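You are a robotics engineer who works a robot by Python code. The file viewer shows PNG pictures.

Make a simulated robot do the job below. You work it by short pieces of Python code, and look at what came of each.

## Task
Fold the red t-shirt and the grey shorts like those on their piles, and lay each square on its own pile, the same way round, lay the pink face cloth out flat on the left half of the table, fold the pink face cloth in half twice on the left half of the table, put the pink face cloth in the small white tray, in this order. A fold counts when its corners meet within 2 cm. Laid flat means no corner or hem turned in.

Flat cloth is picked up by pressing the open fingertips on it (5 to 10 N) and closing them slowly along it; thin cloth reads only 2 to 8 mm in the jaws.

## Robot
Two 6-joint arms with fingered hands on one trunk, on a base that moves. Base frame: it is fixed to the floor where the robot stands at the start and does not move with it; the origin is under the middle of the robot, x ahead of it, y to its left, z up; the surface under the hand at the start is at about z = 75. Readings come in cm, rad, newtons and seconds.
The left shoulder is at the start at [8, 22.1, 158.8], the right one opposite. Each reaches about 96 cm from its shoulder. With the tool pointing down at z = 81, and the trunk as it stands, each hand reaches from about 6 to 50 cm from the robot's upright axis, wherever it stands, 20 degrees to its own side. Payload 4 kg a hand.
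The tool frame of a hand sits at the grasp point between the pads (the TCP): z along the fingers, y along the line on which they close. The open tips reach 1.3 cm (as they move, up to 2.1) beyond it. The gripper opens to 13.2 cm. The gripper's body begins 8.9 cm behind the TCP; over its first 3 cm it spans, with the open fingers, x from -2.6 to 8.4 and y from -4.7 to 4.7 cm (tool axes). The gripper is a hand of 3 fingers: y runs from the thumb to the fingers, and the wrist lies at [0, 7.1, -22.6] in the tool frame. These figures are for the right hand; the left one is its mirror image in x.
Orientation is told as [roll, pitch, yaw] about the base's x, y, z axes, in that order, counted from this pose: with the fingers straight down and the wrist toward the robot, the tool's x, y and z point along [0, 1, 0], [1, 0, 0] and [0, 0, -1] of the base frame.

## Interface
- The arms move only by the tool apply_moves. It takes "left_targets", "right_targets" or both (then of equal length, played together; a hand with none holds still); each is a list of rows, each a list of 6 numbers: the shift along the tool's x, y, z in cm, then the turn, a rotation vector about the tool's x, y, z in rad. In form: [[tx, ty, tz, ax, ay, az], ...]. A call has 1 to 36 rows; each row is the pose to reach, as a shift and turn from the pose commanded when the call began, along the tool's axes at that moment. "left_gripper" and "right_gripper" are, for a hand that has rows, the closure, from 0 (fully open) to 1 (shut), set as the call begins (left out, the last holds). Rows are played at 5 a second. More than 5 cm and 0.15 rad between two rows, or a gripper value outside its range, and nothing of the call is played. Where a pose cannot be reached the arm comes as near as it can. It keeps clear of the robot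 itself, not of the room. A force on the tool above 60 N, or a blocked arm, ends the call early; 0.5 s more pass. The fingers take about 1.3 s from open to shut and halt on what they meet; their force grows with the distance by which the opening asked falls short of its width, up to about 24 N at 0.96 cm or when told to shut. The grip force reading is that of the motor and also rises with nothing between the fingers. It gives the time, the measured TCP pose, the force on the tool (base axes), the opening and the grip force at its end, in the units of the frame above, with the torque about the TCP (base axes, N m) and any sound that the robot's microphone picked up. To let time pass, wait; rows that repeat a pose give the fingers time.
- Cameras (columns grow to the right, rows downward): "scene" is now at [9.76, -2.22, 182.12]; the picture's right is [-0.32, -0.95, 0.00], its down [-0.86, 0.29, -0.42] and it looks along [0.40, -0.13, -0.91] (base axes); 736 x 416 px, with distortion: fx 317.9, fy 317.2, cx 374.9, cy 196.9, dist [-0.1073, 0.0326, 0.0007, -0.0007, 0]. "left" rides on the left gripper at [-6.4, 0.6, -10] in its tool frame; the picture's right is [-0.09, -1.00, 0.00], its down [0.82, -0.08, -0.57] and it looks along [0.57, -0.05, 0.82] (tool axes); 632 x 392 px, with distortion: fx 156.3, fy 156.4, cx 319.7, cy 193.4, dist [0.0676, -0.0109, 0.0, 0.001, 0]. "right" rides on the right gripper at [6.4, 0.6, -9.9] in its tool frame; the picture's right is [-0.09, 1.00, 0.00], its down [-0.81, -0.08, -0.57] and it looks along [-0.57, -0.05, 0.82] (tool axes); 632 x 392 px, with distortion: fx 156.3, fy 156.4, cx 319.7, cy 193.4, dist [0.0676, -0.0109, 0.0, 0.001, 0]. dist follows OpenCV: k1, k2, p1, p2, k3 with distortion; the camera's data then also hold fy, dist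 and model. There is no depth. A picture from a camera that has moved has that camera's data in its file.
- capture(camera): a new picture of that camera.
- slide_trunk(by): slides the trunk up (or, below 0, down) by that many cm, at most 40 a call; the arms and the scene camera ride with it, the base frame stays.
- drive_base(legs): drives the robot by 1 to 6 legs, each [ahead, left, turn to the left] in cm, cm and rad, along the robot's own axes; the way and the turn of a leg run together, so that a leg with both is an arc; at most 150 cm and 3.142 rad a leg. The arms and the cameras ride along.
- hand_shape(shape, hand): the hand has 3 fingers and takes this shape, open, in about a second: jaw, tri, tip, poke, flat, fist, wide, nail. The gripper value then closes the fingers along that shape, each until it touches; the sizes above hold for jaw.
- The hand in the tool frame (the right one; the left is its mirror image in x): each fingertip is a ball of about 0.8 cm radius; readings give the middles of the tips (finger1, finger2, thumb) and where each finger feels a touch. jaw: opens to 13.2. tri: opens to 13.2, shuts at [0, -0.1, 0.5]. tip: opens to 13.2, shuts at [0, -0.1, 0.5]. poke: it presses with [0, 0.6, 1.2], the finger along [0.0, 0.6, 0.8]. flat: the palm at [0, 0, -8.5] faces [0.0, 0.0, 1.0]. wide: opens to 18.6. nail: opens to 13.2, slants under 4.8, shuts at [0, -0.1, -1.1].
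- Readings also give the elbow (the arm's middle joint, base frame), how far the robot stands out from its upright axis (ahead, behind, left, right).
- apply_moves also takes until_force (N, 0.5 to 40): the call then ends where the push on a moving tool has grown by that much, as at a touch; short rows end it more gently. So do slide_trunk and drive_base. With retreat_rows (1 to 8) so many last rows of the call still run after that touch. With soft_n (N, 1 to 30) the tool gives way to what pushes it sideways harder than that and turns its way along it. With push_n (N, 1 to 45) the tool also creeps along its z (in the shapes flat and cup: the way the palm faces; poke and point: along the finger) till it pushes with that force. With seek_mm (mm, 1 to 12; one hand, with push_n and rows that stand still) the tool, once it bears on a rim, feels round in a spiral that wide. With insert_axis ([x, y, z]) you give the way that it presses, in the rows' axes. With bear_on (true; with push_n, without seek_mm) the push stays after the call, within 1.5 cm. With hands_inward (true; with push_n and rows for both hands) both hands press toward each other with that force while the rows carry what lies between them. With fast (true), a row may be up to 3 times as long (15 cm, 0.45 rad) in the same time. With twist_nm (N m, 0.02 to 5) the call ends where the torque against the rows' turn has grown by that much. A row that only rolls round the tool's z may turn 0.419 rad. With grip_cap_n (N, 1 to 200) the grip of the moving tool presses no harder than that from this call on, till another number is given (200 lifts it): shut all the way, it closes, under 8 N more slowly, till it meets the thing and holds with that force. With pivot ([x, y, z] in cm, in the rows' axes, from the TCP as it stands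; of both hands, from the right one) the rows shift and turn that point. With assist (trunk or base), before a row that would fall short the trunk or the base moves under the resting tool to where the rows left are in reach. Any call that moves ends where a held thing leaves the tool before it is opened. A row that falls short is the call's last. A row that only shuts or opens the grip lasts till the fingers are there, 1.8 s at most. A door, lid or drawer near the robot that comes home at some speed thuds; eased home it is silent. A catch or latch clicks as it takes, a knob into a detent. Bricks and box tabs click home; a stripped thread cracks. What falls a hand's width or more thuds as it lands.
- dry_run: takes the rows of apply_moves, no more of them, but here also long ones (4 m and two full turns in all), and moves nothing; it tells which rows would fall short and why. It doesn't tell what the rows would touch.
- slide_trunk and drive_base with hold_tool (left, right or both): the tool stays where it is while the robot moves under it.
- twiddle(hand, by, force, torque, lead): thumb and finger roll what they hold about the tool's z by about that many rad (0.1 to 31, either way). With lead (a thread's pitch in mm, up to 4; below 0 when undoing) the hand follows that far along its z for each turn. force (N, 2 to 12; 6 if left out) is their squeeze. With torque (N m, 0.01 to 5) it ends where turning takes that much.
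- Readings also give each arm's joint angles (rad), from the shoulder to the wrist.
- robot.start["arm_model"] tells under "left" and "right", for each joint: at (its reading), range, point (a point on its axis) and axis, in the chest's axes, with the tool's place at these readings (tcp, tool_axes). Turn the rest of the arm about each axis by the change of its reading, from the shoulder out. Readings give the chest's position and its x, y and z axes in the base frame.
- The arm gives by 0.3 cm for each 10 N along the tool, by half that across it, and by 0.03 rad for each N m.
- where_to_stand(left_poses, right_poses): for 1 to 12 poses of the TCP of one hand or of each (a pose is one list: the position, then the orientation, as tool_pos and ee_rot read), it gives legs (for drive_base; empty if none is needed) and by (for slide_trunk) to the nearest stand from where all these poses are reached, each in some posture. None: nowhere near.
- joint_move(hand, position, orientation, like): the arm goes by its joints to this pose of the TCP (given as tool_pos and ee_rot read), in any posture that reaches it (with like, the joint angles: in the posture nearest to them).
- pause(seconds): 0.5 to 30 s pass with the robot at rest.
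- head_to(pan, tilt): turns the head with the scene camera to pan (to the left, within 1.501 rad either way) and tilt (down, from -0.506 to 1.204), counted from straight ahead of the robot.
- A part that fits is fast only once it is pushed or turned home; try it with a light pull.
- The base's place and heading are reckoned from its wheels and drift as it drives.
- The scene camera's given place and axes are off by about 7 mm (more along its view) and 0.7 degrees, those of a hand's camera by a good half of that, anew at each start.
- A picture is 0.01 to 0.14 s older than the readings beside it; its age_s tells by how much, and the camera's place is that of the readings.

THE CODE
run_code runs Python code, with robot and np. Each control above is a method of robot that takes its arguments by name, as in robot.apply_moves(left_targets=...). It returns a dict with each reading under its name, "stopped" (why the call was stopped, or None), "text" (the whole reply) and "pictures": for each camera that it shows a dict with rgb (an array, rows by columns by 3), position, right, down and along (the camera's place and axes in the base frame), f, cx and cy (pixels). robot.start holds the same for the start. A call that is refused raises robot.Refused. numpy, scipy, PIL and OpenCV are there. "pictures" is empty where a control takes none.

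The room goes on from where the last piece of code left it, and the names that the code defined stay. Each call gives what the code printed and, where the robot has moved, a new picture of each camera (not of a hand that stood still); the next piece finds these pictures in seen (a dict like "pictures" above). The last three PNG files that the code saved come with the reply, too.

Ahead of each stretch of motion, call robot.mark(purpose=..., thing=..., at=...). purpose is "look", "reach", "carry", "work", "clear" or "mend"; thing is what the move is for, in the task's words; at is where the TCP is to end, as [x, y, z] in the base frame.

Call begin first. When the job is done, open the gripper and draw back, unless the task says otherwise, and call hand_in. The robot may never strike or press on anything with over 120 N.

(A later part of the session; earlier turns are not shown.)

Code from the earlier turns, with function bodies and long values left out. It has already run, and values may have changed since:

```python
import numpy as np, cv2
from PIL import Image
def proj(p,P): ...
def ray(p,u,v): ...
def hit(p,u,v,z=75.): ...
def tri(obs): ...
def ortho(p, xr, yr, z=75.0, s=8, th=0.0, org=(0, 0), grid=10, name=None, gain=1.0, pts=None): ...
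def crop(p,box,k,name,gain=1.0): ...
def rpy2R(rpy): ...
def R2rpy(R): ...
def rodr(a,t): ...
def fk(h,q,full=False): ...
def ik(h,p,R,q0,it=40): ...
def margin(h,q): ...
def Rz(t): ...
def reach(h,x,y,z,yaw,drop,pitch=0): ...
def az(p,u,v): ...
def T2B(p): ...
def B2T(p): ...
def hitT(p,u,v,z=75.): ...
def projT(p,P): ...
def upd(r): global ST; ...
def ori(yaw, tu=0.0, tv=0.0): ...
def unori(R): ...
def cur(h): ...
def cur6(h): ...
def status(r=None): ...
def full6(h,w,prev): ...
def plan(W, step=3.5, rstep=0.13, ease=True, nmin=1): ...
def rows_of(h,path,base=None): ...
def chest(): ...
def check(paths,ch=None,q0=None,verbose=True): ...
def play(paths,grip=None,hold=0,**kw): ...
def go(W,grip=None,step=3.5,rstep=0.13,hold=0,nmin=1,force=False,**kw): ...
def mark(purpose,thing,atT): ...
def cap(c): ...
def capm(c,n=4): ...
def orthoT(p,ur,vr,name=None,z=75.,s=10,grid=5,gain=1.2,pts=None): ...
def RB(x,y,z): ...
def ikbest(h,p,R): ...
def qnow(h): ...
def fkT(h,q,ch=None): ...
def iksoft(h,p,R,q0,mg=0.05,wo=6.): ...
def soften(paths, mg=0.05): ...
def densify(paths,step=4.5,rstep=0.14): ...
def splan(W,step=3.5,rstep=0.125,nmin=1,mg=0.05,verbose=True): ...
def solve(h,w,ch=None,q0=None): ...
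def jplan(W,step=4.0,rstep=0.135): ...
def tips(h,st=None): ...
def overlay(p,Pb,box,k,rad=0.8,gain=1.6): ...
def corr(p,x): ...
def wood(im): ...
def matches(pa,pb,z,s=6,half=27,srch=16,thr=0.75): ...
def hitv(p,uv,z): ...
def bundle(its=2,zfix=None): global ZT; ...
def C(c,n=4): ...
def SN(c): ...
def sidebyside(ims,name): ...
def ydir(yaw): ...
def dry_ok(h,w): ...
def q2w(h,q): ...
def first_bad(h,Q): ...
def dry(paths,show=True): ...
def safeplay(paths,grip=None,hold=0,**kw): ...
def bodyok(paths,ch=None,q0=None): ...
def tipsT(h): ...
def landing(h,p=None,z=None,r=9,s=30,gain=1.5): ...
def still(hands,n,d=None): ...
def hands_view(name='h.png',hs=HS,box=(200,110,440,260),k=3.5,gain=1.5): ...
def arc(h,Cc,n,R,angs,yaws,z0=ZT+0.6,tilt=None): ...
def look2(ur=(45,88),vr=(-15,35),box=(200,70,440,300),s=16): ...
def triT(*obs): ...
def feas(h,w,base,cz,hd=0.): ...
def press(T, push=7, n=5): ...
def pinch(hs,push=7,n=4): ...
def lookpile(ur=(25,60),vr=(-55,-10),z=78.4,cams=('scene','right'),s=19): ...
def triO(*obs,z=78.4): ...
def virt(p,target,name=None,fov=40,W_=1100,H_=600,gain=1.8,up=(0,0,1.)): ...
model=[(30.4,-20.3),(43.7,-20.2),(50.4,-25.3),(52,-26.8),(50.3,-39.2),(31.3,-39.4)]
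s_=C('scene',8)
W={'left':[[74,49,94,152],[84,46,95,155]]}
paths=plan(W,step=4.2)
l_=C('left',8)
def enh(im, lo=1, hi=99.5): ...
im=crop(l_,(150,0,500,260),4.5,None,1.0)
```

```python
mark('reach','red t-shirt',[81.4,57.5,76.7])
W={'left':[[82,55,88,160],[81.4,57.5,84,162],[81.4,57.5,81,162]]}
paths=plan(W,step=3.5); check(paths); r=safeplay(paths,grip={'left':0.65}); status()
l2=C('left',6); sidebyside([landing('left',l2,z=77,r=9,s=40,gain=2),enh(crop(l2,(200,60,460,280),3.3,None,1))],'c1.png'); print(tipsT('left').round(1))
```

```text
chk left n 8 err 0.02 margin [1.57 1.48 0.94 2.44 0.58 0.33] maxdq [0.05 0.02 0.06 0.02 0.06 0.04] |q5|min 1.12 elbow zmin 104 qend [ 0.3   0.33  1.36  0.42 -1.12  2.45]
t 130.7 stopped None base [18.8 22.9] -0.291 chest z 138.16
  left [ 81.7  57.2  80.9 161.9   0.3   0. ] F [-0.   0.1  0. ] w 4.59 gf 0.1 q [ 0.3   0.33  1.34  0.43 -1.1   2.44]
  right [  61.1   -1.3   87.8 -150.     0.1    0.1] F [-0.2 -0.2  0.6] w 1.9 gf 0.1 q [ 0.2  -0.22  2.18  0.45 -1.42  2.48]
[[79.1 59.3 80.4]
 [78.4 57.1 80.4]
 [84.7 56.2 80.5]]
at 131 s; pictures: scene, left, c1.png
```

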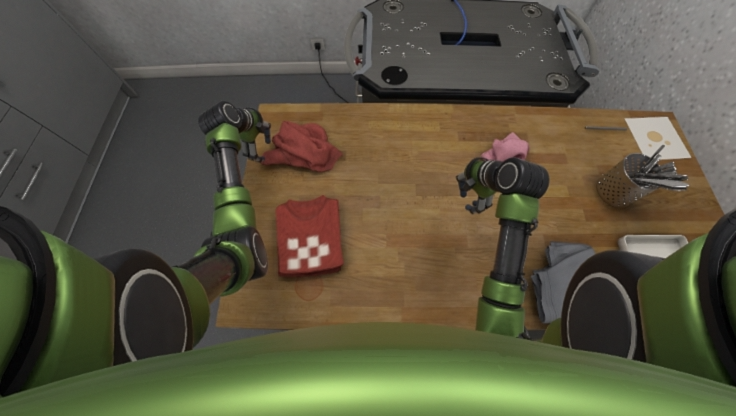

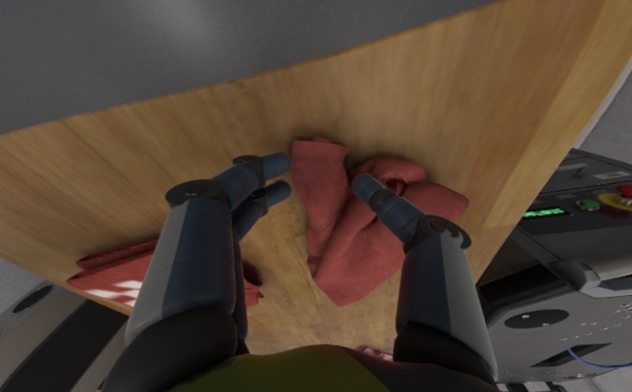

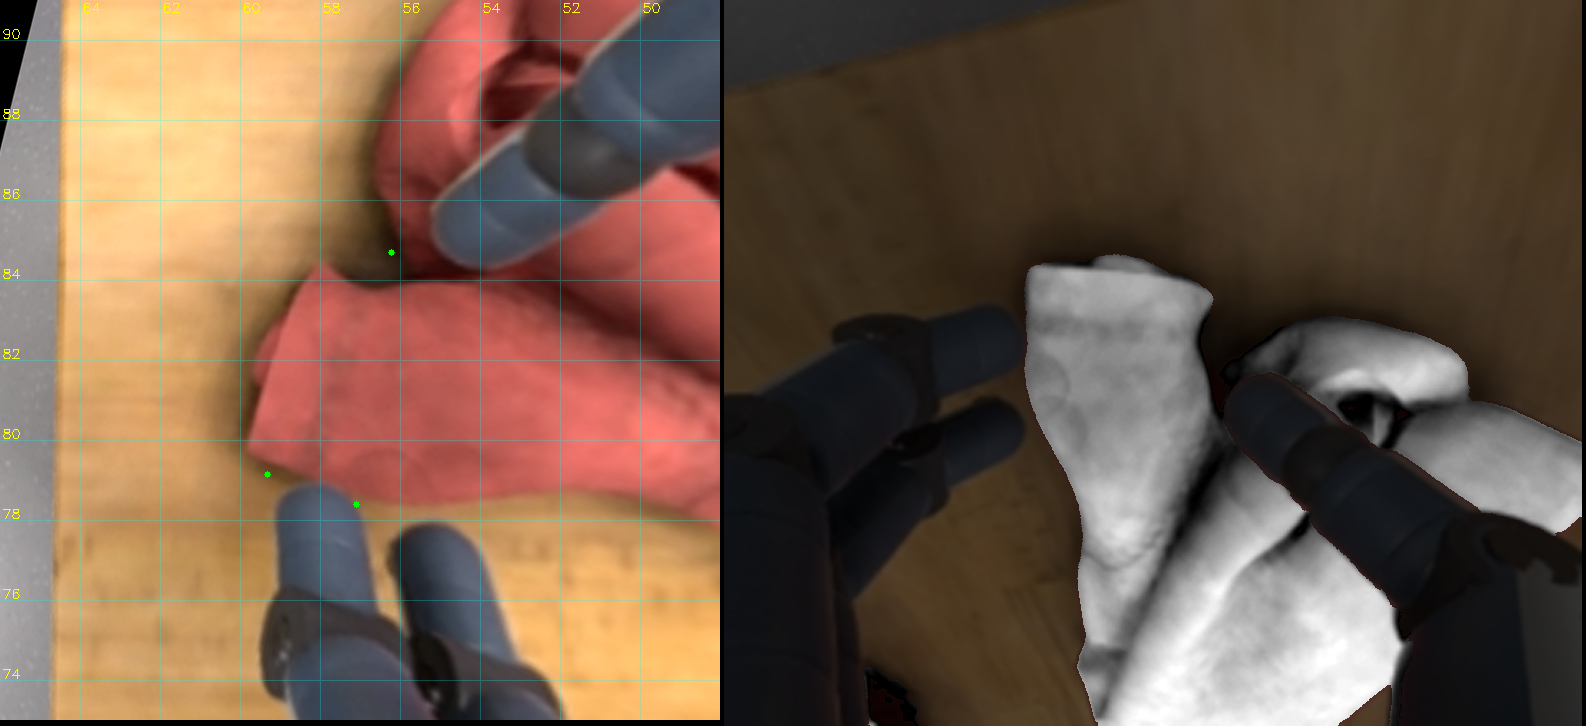

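```python
r=play(plan({'left':[[81.2,57.6,77.2,162]]},step=2)); 
r=press({'left':[81.2,57.6,76.9,162,0,0]},push=5,n=3); status()
r=pinch(['left'],push=5,n=5); status(); hands_view('h.png',hs=['left'],box=(220,100,440,260),k=4,gain=2)
```

```text
t 132.7 stopped None base [18.8 22.9] -0.291 chest z 138.18
  left [ 81.3  57.6  76.6 162.4   0.    0.1] F [-0.4 -0.3  4.7] w 4.62 gf 0.1 q [ 0.3   0.34  1.2   0.46 -0.99  2.38]
  right [  61.1   -1.4   87.8 -150.     0.1    0.1] F [-0.6  1.   0.3] w 1.9 gf 0.1 q [ 0.2  -0.22  2.18  0.45 -1.42  2.48]
   left_touch [[-1.08, 3.04, 1.4], [1.3, 3.1, 1.46], [-0.02, -3.53, 1.38]]
after slow close {'left': 0.91}
t 135.3 stopped None base [18.8 22.9] -0.291 chest z 138.17
  left [ 81.4  57.6  76.6 162.4   0.4  -0.1] F [1.6 0.2 7. ] w 0.0 gf 24.1 q [ 0.3   0.33  1.21  0.46 -0.98  2.38]
  right [  61.2   -1.3   87.8 -150.     0.1    0.1] F [ 0.1 -1.2  0.4] w 1.9 gf 0.2 q [ 0.2  -0.22  2.18  0.45 -1.42  2.48]
   left_touch [None, [1.28, 0.53, 1.51], [-0.03, -1.1, 1.55]]
at 135 s; pictures: scene, left, h.png
```

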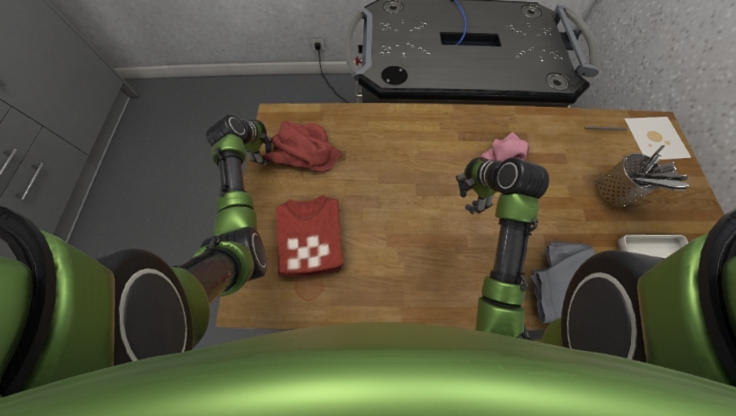

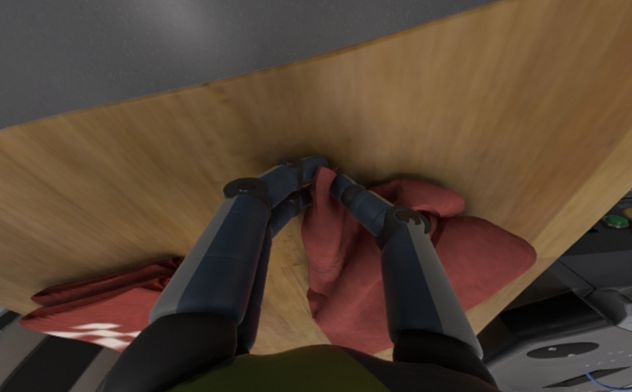

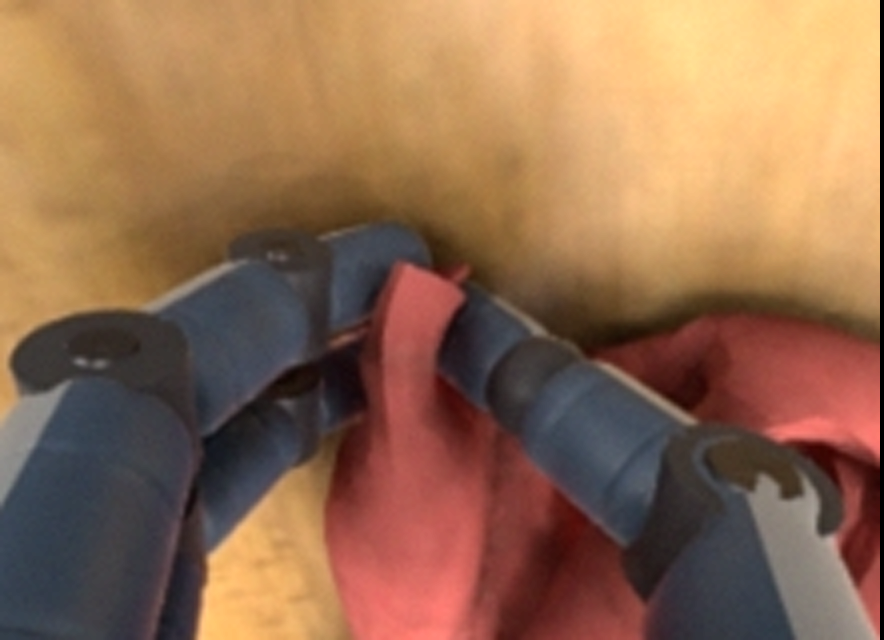

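```python
mark('carry','red t-shirt',[80,40,132])
W={'left':[[81.3,56.5,82,162],[82,50,96,158],[82,42,112,152]]}
paths=plan(W,step=3.2); check(paths); r=safeplay(paths); status()
```

```text
chk left n 14 err 0.01 margin [1.57 1.48 0.72 2.42 0.17 0.17] maxdq [0.03 0.05 0.09 0.03 0.08 0.05] |q5|min 0.98 elbow zmin 104 qend [ 0.01  0.63  1.85  0.32 -1.83  2.83]
t 139.0 stopped None base [18.8 22.9] -0.291 chest z 138.16
  left [ 82.3  41.9 111.7 151.8  -0.4  -0.1] F [-0.4 -0.  -0.2] w 0.0 gf 23.7 q [ 0.01  0.62  1.84  0.33 -1.83  2.83]
  right [  61.2   -1.4   87.8 -150.     0.1    0.1] F [-0.7  0.3  0.3] w 1.9 gf 0.0 q [ 0.2  -0.22  2.18  0.45 -1.42  2.48]
at 139 s; pictures: scene, left
```

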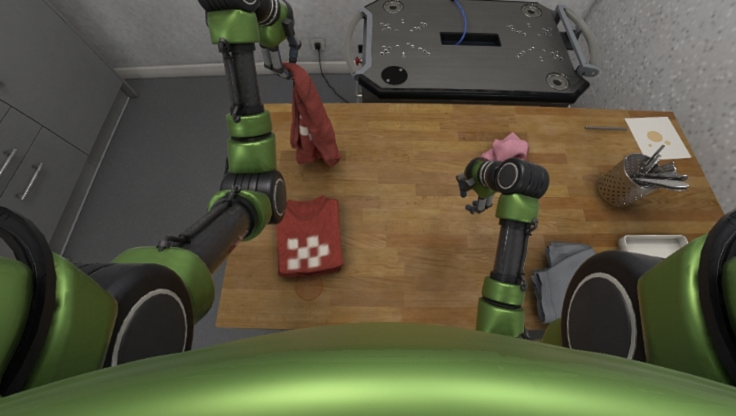

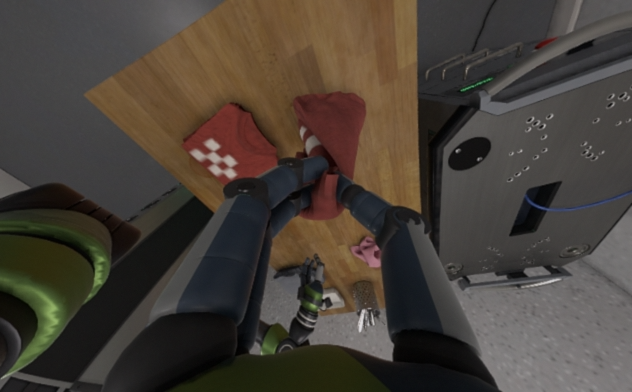

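```python
r=upd(robot.slide_trunk(by=20)); r=upd(robot.head_to(pan=0.0,tilt=0.95)); status()
s_=C('scene',6); r_=C('right',6)
sidebyside([crop(s_,(240,40,380,250),4.5,None,1.7),virt(r_,[82,42,103],fov=45,W_=700,H_=945,gain=2)],'c1.png')
```

```text
t 146.3 stopped None base [18.8 22.9] -0.291 chest z 158.05
  left [ 82.3  41.8 131.5 151.8  -0.4  -0.1] F [-0.2  0.   0. ] w 0.0 gf 24.1 q [ 0.01  0.62  1.85  0.33 -1.83  2.83]
  right [  61.3   -1.4  107.8 -150.     0.1    0.1] F [-0.2  0.5  0. ] w 1.9 gf 0.1 q [ 0.2  -0.22  2.18  0.45 -1.42  2.48]
at 148 s; pictures: scene, right, left, c1.png
```

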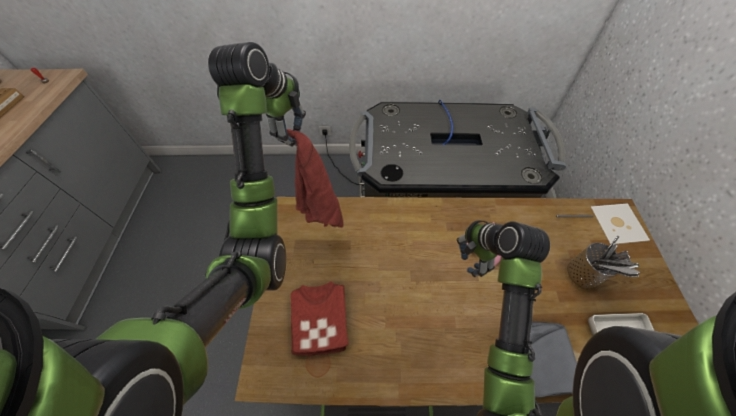

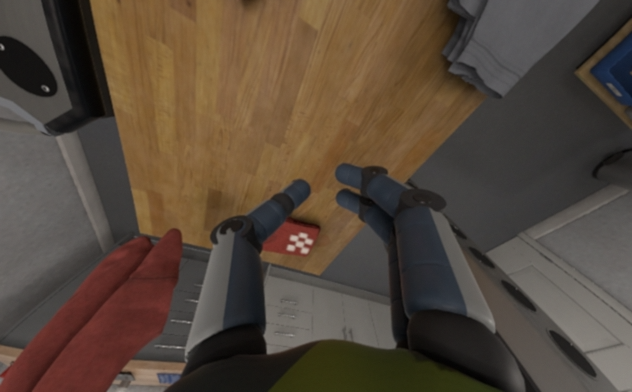

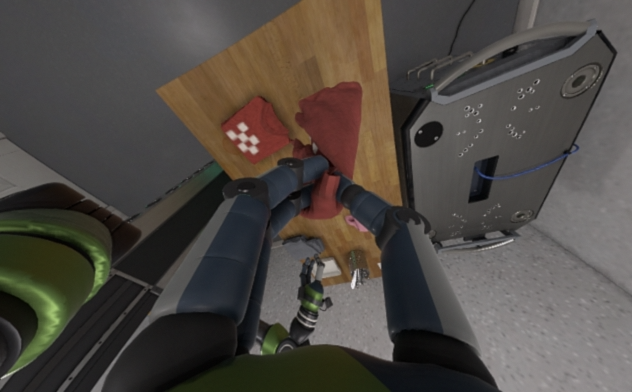

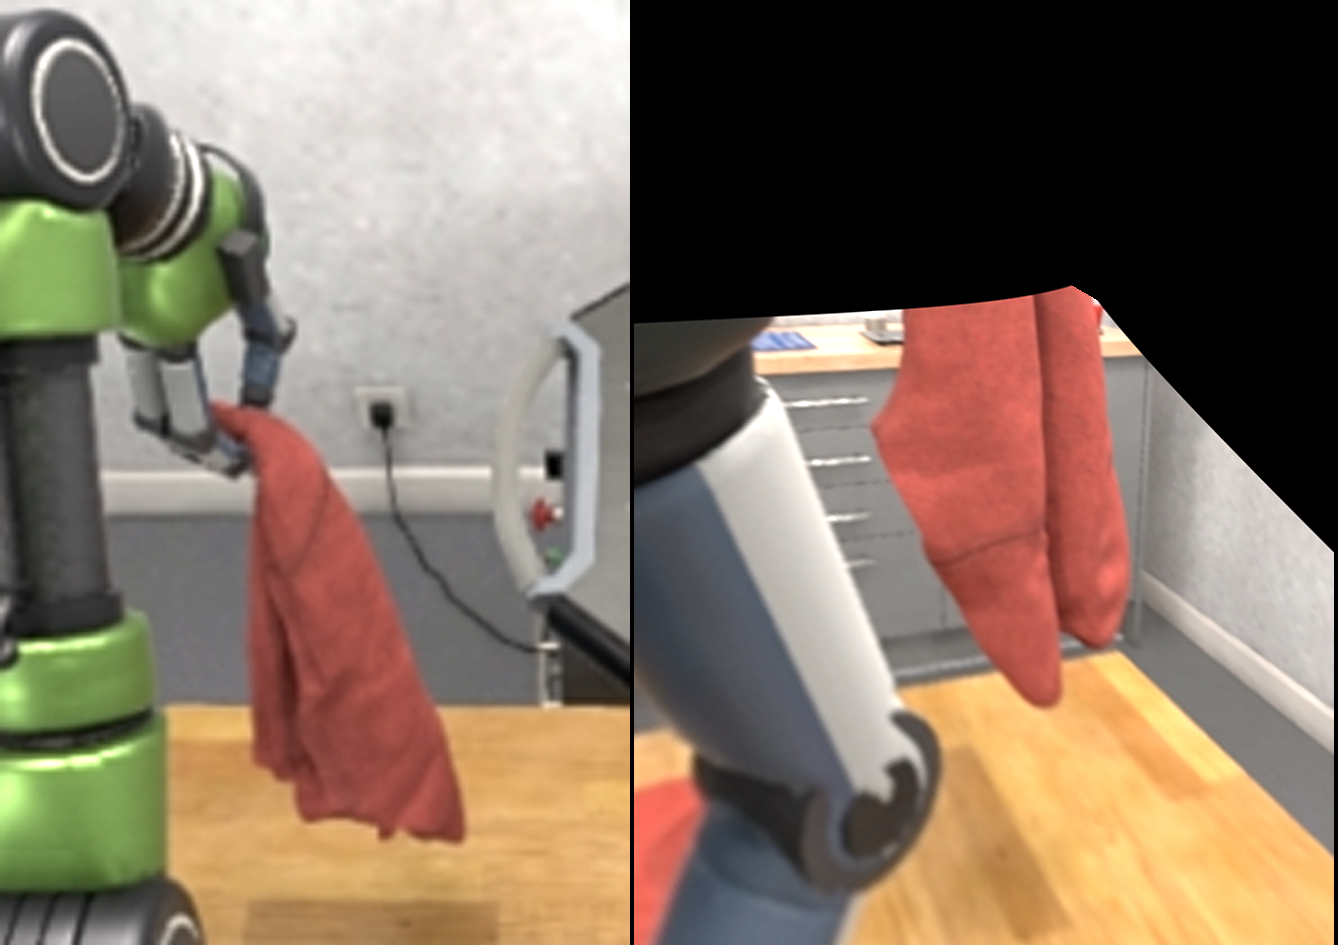

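```python
l_=C('left',4)
sidebyside([crop(r_,(90,210,210,392),5,None,2.2),crop(s_,(285,185,355,240),12,None,1.7)],'c1.png')
print('tip',triT((s_,341.5,226),(r_,175,229.5)))
print('hem',triT((s_,307,221),(r_,143,236)))
print('hem',triT((s_,326,226),(r_,143,236)))
crop(l_,(280,70,380,230),6,'c2.png',2.2);
```

```text
tip (array([82.6, 34. , 90.3]), array([0.7, 0.7]))
hem (array([90.6, 47. , 85.1]), array([3.36, 3.36]))
hem (array([86.1, 38.9, 89.7]), array([3.54, 3.54]))
at 151 s; pictures: c1.png, c2.png
```

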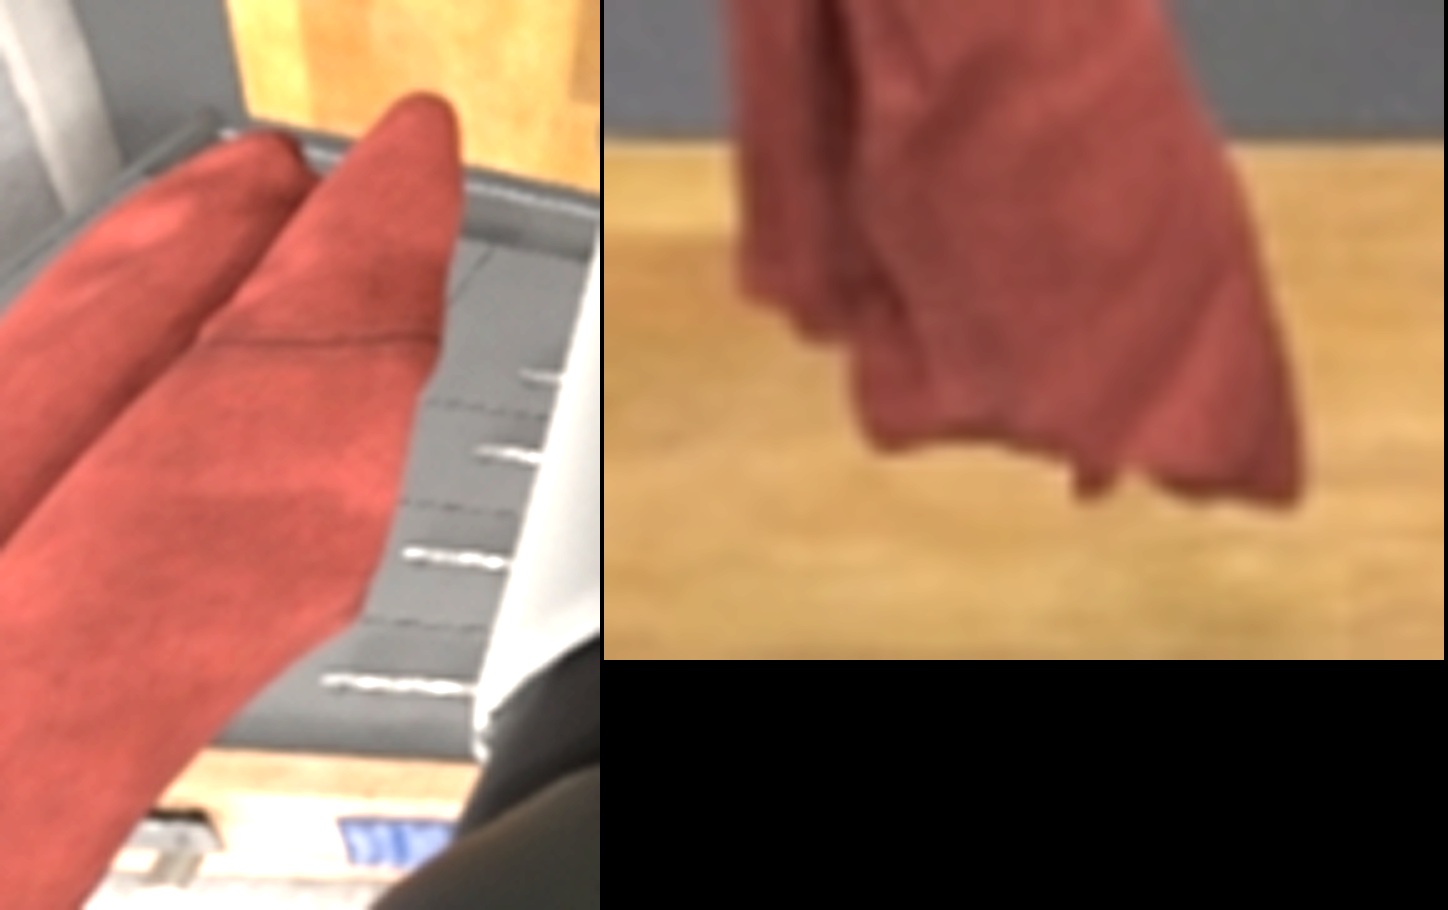

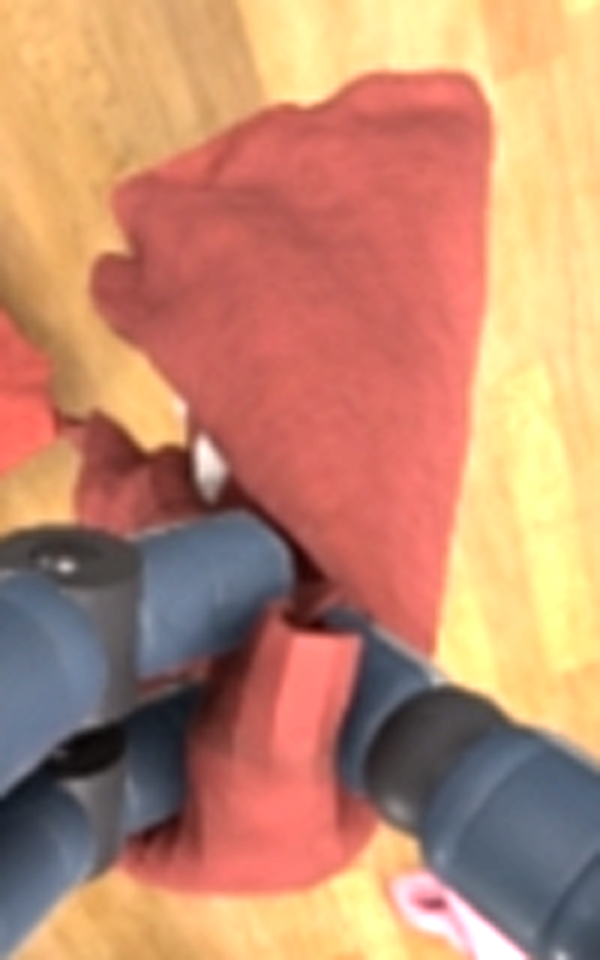

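```python
mark('reach','red t-shirt',[63,12,92])
r=upd(robot.drive_base(legs=[[-12.5,-17.5,0.005]])); status()
W={'left':[[66,22,132,152,5,0],[62,20,132.5,152,12,0]],'right':[[53,-10,103,-160,0,25],[61,1,98.5,-165,0,52]]}
paths=plan(W,step=3.5); check(paths); r=safeplay(paths,grip={'right':0.35}); status()
```

```text
t 153.2 stopped None base [6.8 4.9] -0.283 chest z 158.17
  left [ 70.   24.4 131.8 151.8  -0.6   0.3] F [-0.5 -0.2 -1.4] w 0.0 gf 24.0 q [ 0.01  0.62  1.84  0.32 -1.83  2.83]
  right [  49.1  -19.1  107.7 -149.8    0.1    0.2] F [-0.2  0.7  0.6] w 1.9 gf 0.1 q [ 0.2  -0.22  2.18  0.45 -1.42  2.48]
 chk left n 10 err 0.01 margin [1.76 1.54 0.29 2.54 0.17 0.12] maxdq [0.01 0.03 0.06 0.01 0.01 0.01] |q5|min 1.79 elbow zmin 125 qend [-0.11  0.39  2.27  0.23 -1.79  2.88]
 chk right n 10 err 0.00 margin [1.67 0.94 0.41 1.6  0.61 0.28] maxdq [0.03 0.06 0.14 0.13 0.07 0.06] |q5|min 0.86 elbow zmin 121 qend [ 0.03  0.07  1.32  1.26 -0.86  2.58]
t 156.1 stopped None base [6.8 4.9] -0.283 chest z 158.2
  left [ 62.2  20.  132.4 152.1  11.9   0. ] F [ 0.3  0.3 -0.4] w 0.0 gf 24.0 q [-0.11  0.38  2.28  0.23 -1.78  2.88]
  right [  61.     1.2   98.4 -165.1   -0.2   52. ] F [-0.3  0.5  0.4] w 8.65 gf 0.0 q [ 0.02  0.07  1.32  1.26 -0.85  2.58]
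at 156 s; pictures: scene, right, left
```

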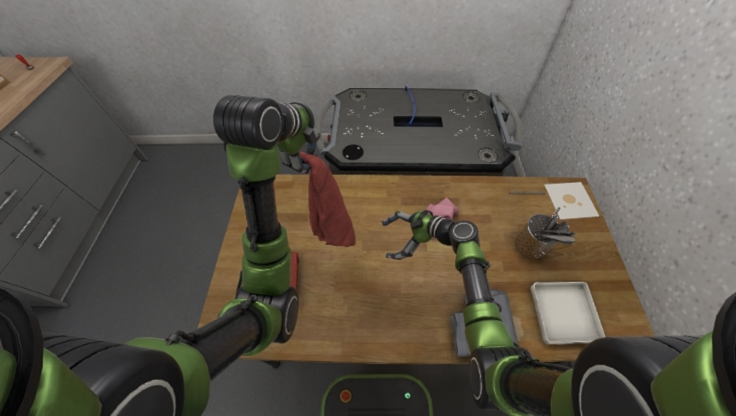

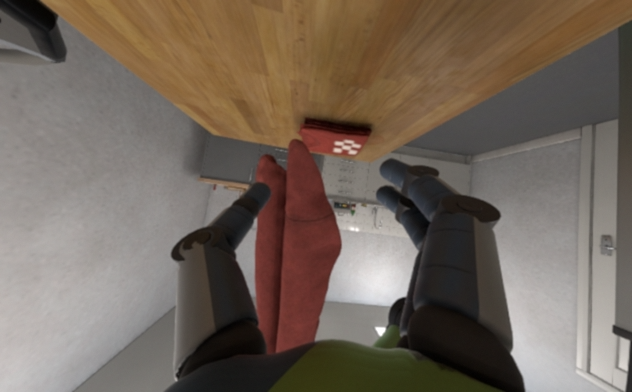

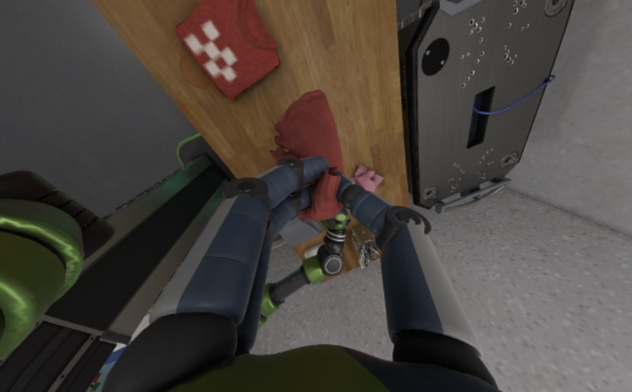

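```python
import time; time.sleep(2)
s_=C('scene',5); r_=C('right',5)
sidebyside([crop(r_,(240,125,360,275),6,None,2.0),crop(s_,(295,190,375,260),11,None,1.7)],'c1.png')
def redmask(p):
    f=p['rgb'].astype(float); return (f[...,0]>1.75*f[...,1])&(f[...,0]>35)&(f[...,2]<1.25*f[...,1])
m=redmask(s_); ys,xs=np.nonzero(m[225:260,340:370]); i=np.argmax(xs+ys); print(xs[i]+340,ys[i]+225)
```

```text
355 243
at 160 s; pictures: c1.png
```

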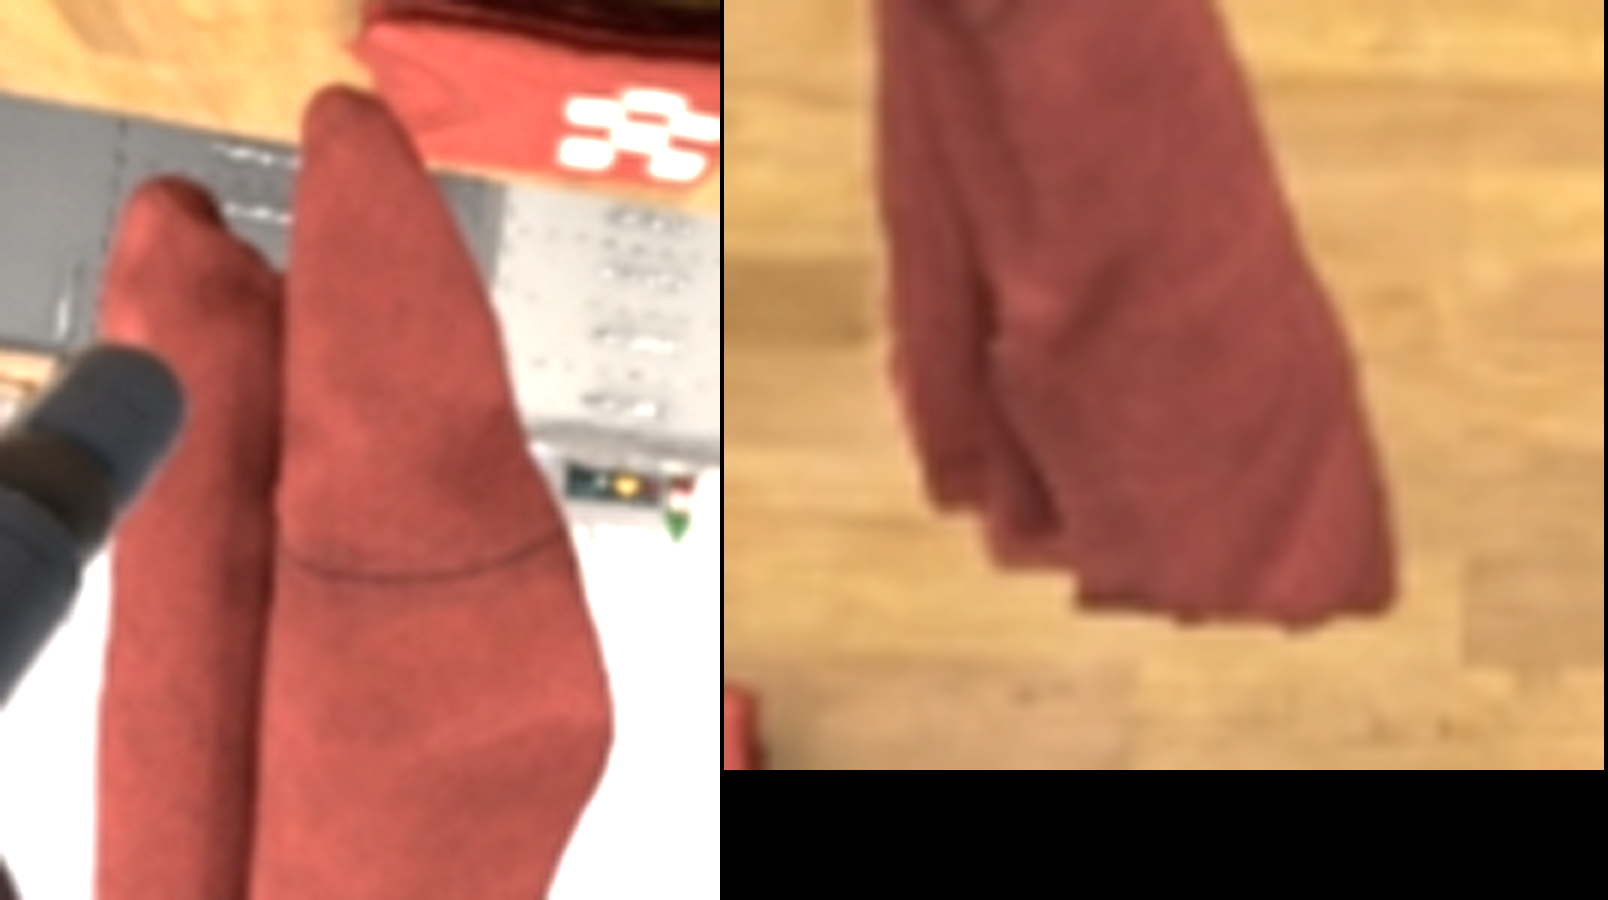

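```python
B,e=triT((s_,355,244.8),(r_,296.5,140)); print(B,e)
for uv in[(267,155),(341.5,245),(300,221)]:
    d=B2T(ray(r_,*uv)); o=B2T(r_['position']); print(uv,[(o+d*(v-o[1])/d[1]).round(1) for v in(13,17,21)])
w=[B[0],B[1]+1.0,B[2]+2.3,-168,0,55]
print(solve('right',w))
```

```text
[63.8 11.9 90.3] [1. 1.]
(267, 155) [array([68.8, 13. , 93.4]), array([69.8, 17. , 92.4]), array([70.8, 21. , 91.4])]
(341.5, 245) [array([ 55.7,  13. , 105.4]), array([ 54.5,  17. , 106.3]), array([ 53.4,  21. , 107.3])]
(300, 221) [array([ 62.5,  13. , 102.6]), array([ 62.5,  17. , 103.1]), array([ 62.5,  21. , 103.6])]
(array([-0.24117856,  0.29312893,  0.81219802,  1.67348653, -0.5650722 ,  2.2425463 ]), 0.0025686807027291143)
at 160 s; pictures: none, as the robot has not moved
```

```python
W={'right':[[63,6,94.5,-170,0,54],[63.3,9.5,92.8,-172,0,55]]}
paths=plan(W,step=2.5); check(paths); r=safeplay(paths,grip={'right':0.6}); status()
s_=C('scene',4); r2=C('right',4)
sidebyside([crop(r2,(230,110,410,275),5,None,2.0),crop(s_,(315,200,395,270),11,None,1.7)],'c1.png'); print(tipsT('right').round(1))
```

```text
chk right n 6 err 0.02 margin [1.69 1.24 0.88 1.35 1.18 0.43] maxdq [0.05 0.04 0.1  0.06 0.06 0.04] |q5|min 0.59 elbow zmin 121 qend [-0.17  0.23  0.92  1.51 -0.59  2.43]
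t 165.2 stopped None base [6.8 4.9] -0.283 chest z 158.2
  left [ 62.2  20.1 132.4 152.   11.8   0. ] F [ 0.7  0.5 -1.1] w 0.0 gf 23.9 q [-0.11  0.38  2.28  0.23 -1.79  2.88]
  right [  63.4    9.5   92.9 -171.7    0.1   54.8] F [-0.4 -1.   0.1] w 5.27 gf 0.0 q [-0.17  0.23  0.92  1.52 -0.59  2.42]
[[60.2  8.9 91.2]
 [59.8 10.2 93.1]
 [66.8 10.1 93.1]]
at 166 s; pictures: scene, right, c1.png
```

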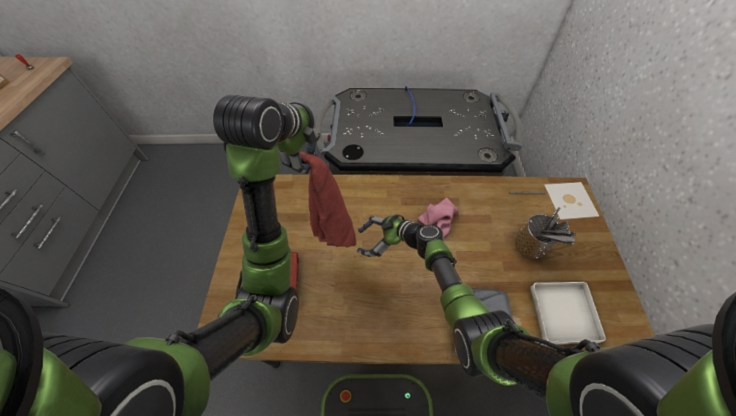

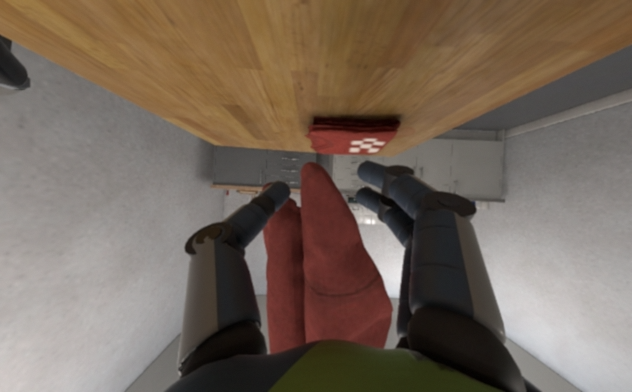

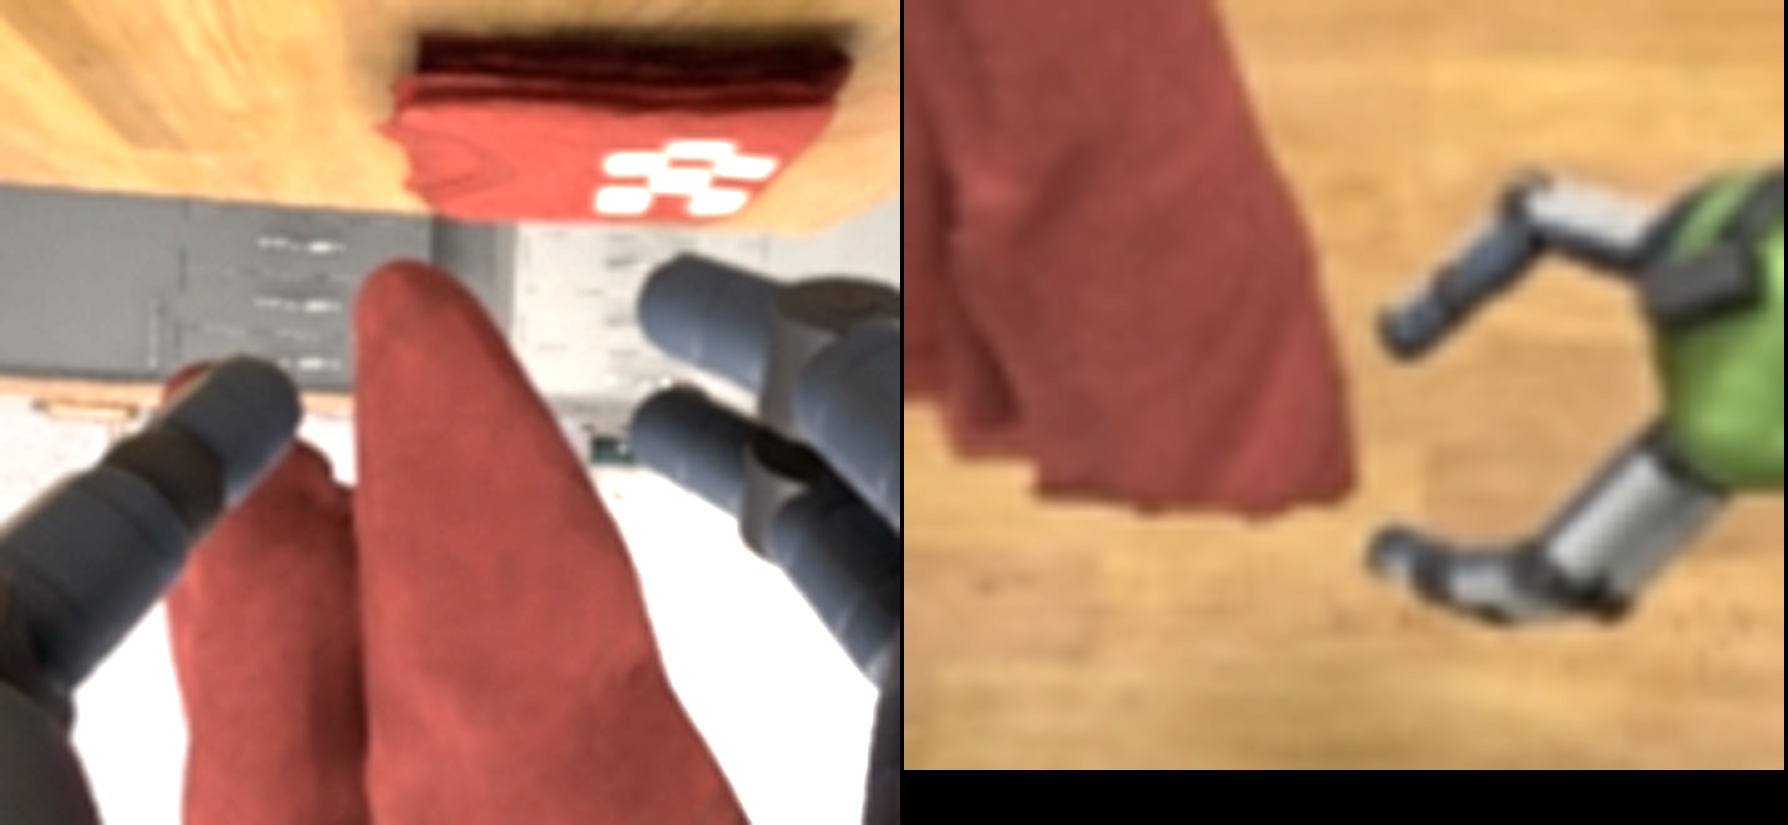

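```python
print(triT((r_,296.3,139),(r2,310.5,162)))
print(triT((r2,310.5,162),(s_,355.5,244.5)))
d=B2T(ray(r2,310.5,162)); o=B2T(r2['position']); print([(o+d*(v-o[1])/d[1]).round(1) for v in(11,12,13,14,15)])
for v in (11,12,13,14): print(v,projT(s_,o+d*(v-o[1])/d[1]).round(1))
```

```text
(array([64.8, 13.9, 89.8]), array([0.14, 0.14]))
(array([63.9, 11.8, 89.9]), array([0.78, 0.78]))
[array([64.5, 11. , 90.4]), array([64.6, 12. , 90.2]), array([64.6, 13. , 90. ]), array([64.6, 14. , 89.7]), array([64.7, 15. , 89.5])]
11 [357.7 239.6]
12 [354.7 239.8]
13 [351.7 240. ]
14 [348.7 240.2]
at 166 s; pictures: none, as the robot has not moved
```

```python
W={'right':[[63.8,13.3,92.3,-172,0,55]]}
paths=plan(W,step=1.6); check(paths); r=safeplay(paths)
a=crop(cap('right'),(230,110,410,275),4.5,None,2.0)
r=upd(robot.apply_moves(**still(['right'],1),right_gripper=1.0)); status()
sidebyside([a,crop(cap('right'),(230,110,410,275),4.5,None,2.0)],'c1.png')
```

```text
chk right n 4 err 0.01 margin [1.61 1.39 0.78 1.24 1.43 0.58] maxdq [0.03 0.02 0.04 0.04 0.03 0.03] |q5|min 0.52 elbow zmin 123 qend [-0.26  0.29  0.82  1.62 -0.52  2.35]
t 172.3 stopped None base [6.8 4.9] -0.283 chest z 158.14
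  left [ 62.2  20.1 132.4 152.   11.9  -0. ] F [-0.2 -0.8 -0.1] w 0.0 gf 24.0 q [-0.11  0.38  2.28  0.23 -1.79  2.88]
  right [  63.7   13.3   92.4 -172.5    0.2   55.4] F [ 0.5  0.1 -0.2] w 0.33 gf 0.0 q [-0.26  0.29  0.81  1.64 -0.51  2.34]
at 172 s; pictures: scene, right, c1.png
```

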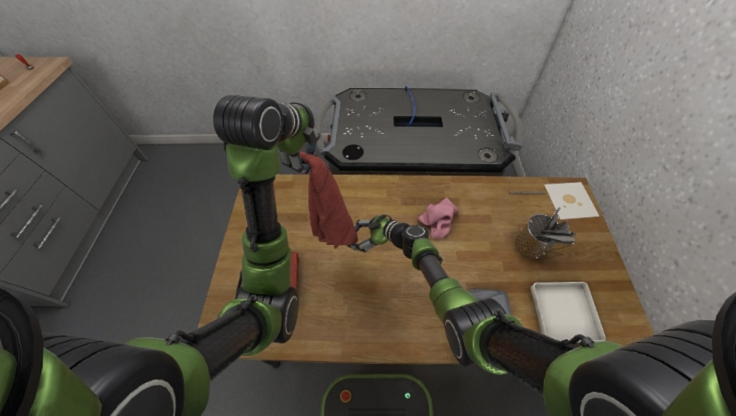

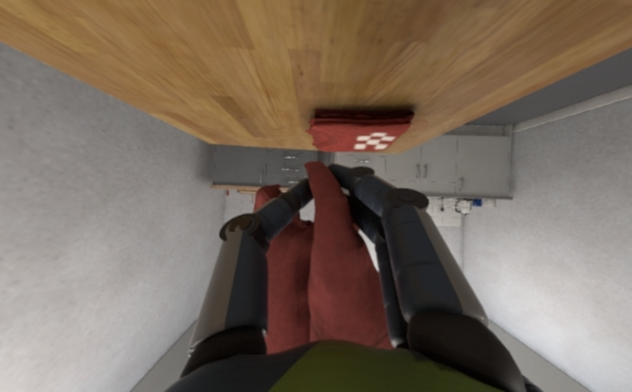

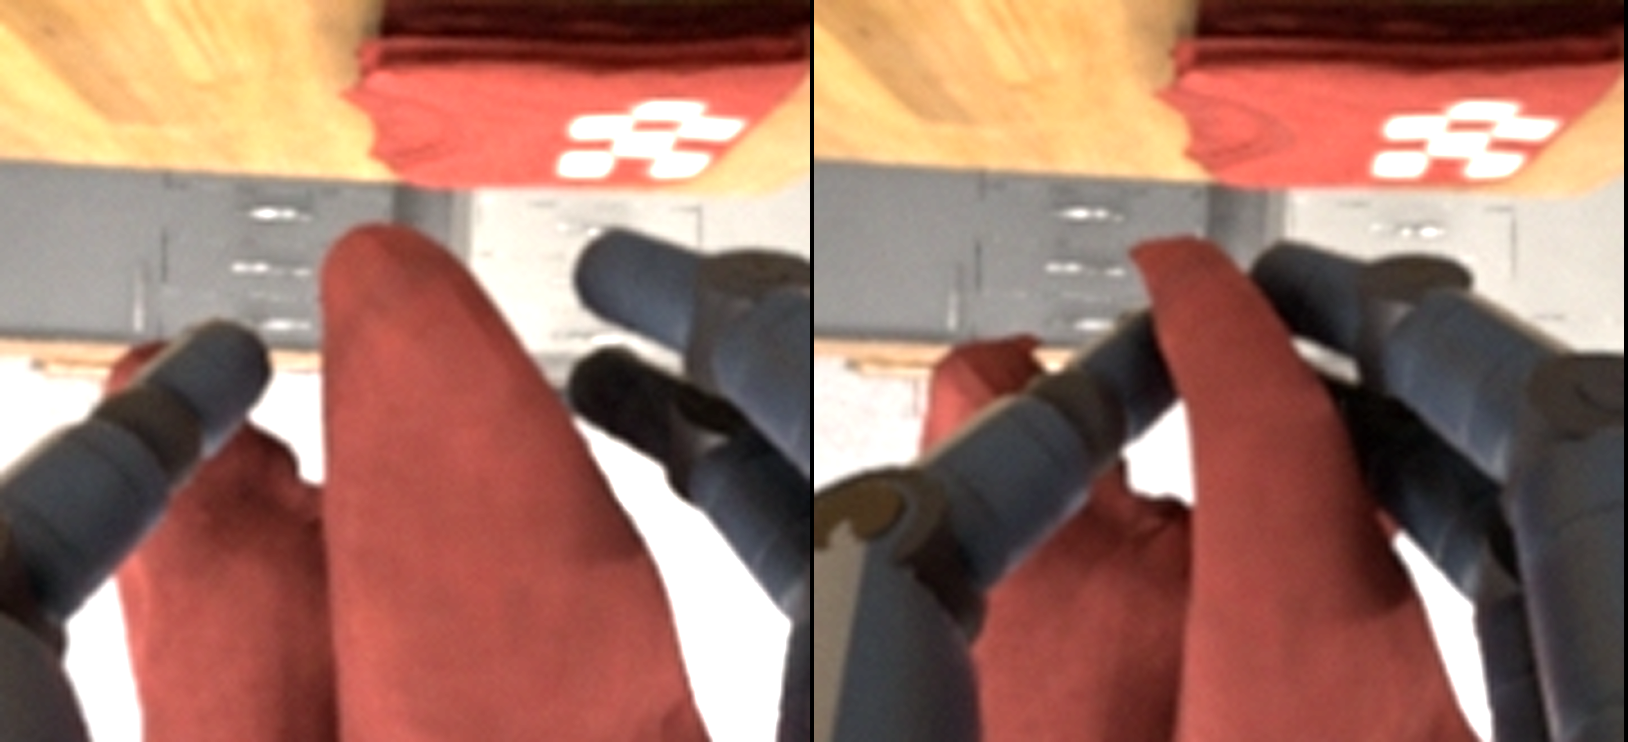

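```python
mark('work','red t-shirt',[62,-15,125])
r=upd(robot.apply_moves(**still(['right'],1),right_gripper=1.0))
W={'right':[[63,1,98.5,-168,3,42],[62.5,-11,110,-160,8,20],[62,-15.5,125,-152,12,0]],'left':[[62,21,131,152,12,0],[62,23,128,152,12,0],[62,24.5,125,152,12,0]]}
paths=plan(W,step=3.6); check(paths); print(np.linalg.norm(paths['left'][:,:3]-paths['right'][:,:3],axis=1).round(0)); r=safeplay(paths); status()
time.sleep(1.5); s_=C('scene',4); crop(s_,(270,130,490,300),6,'c1.png',1.7);
```

```text
chk right n 15 err 0.01 margin [1.64 1.17 0.33 1.36 0.4  0.2 ] maxdq [0.06 0.06 0.15 0.18 0.1  0.13] |q5|min 0.51 elbow zmin 121 qend [ 0.06  0.21  2.24  0.35 -1.61  2.73]
 chk left n 15 err 0.01 margin [1.76 1.36 0.29 2.55 0.21 0.12] maxdq [0.01 0.02 0.01 0.01 0.02 0.01] |q5|min 1.60 elbow zmin 122 qend [ 0.01  0.21  2.24  0.31 -1.6   2.76]
[40. 40. 39. 38. 38. 38. 38. 38. 38. 38. 39. 39. 39. 40. 40.]
t 177.6 stopped None base [6.8 4.9] -0.283 chest z 158.16
  left [ 61.8  24.6 125.  152.   11.9  -0. ] F [0.3 0.6 0.3] w 0.0 gf 24.1 q [ 0.02  0.2   2.24  0.32 -1.6   2.75]
  right [  62.1  -15.5  125.4 -151.7   11.9    0.1] F [ 0.2 -0.   0.4] w 0.0 gf 23.3 q [ 0.06  0.22  2.23  0.35 -1.61  2.73]
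at 180 s; pictures: scene, right, left, c1.png
```

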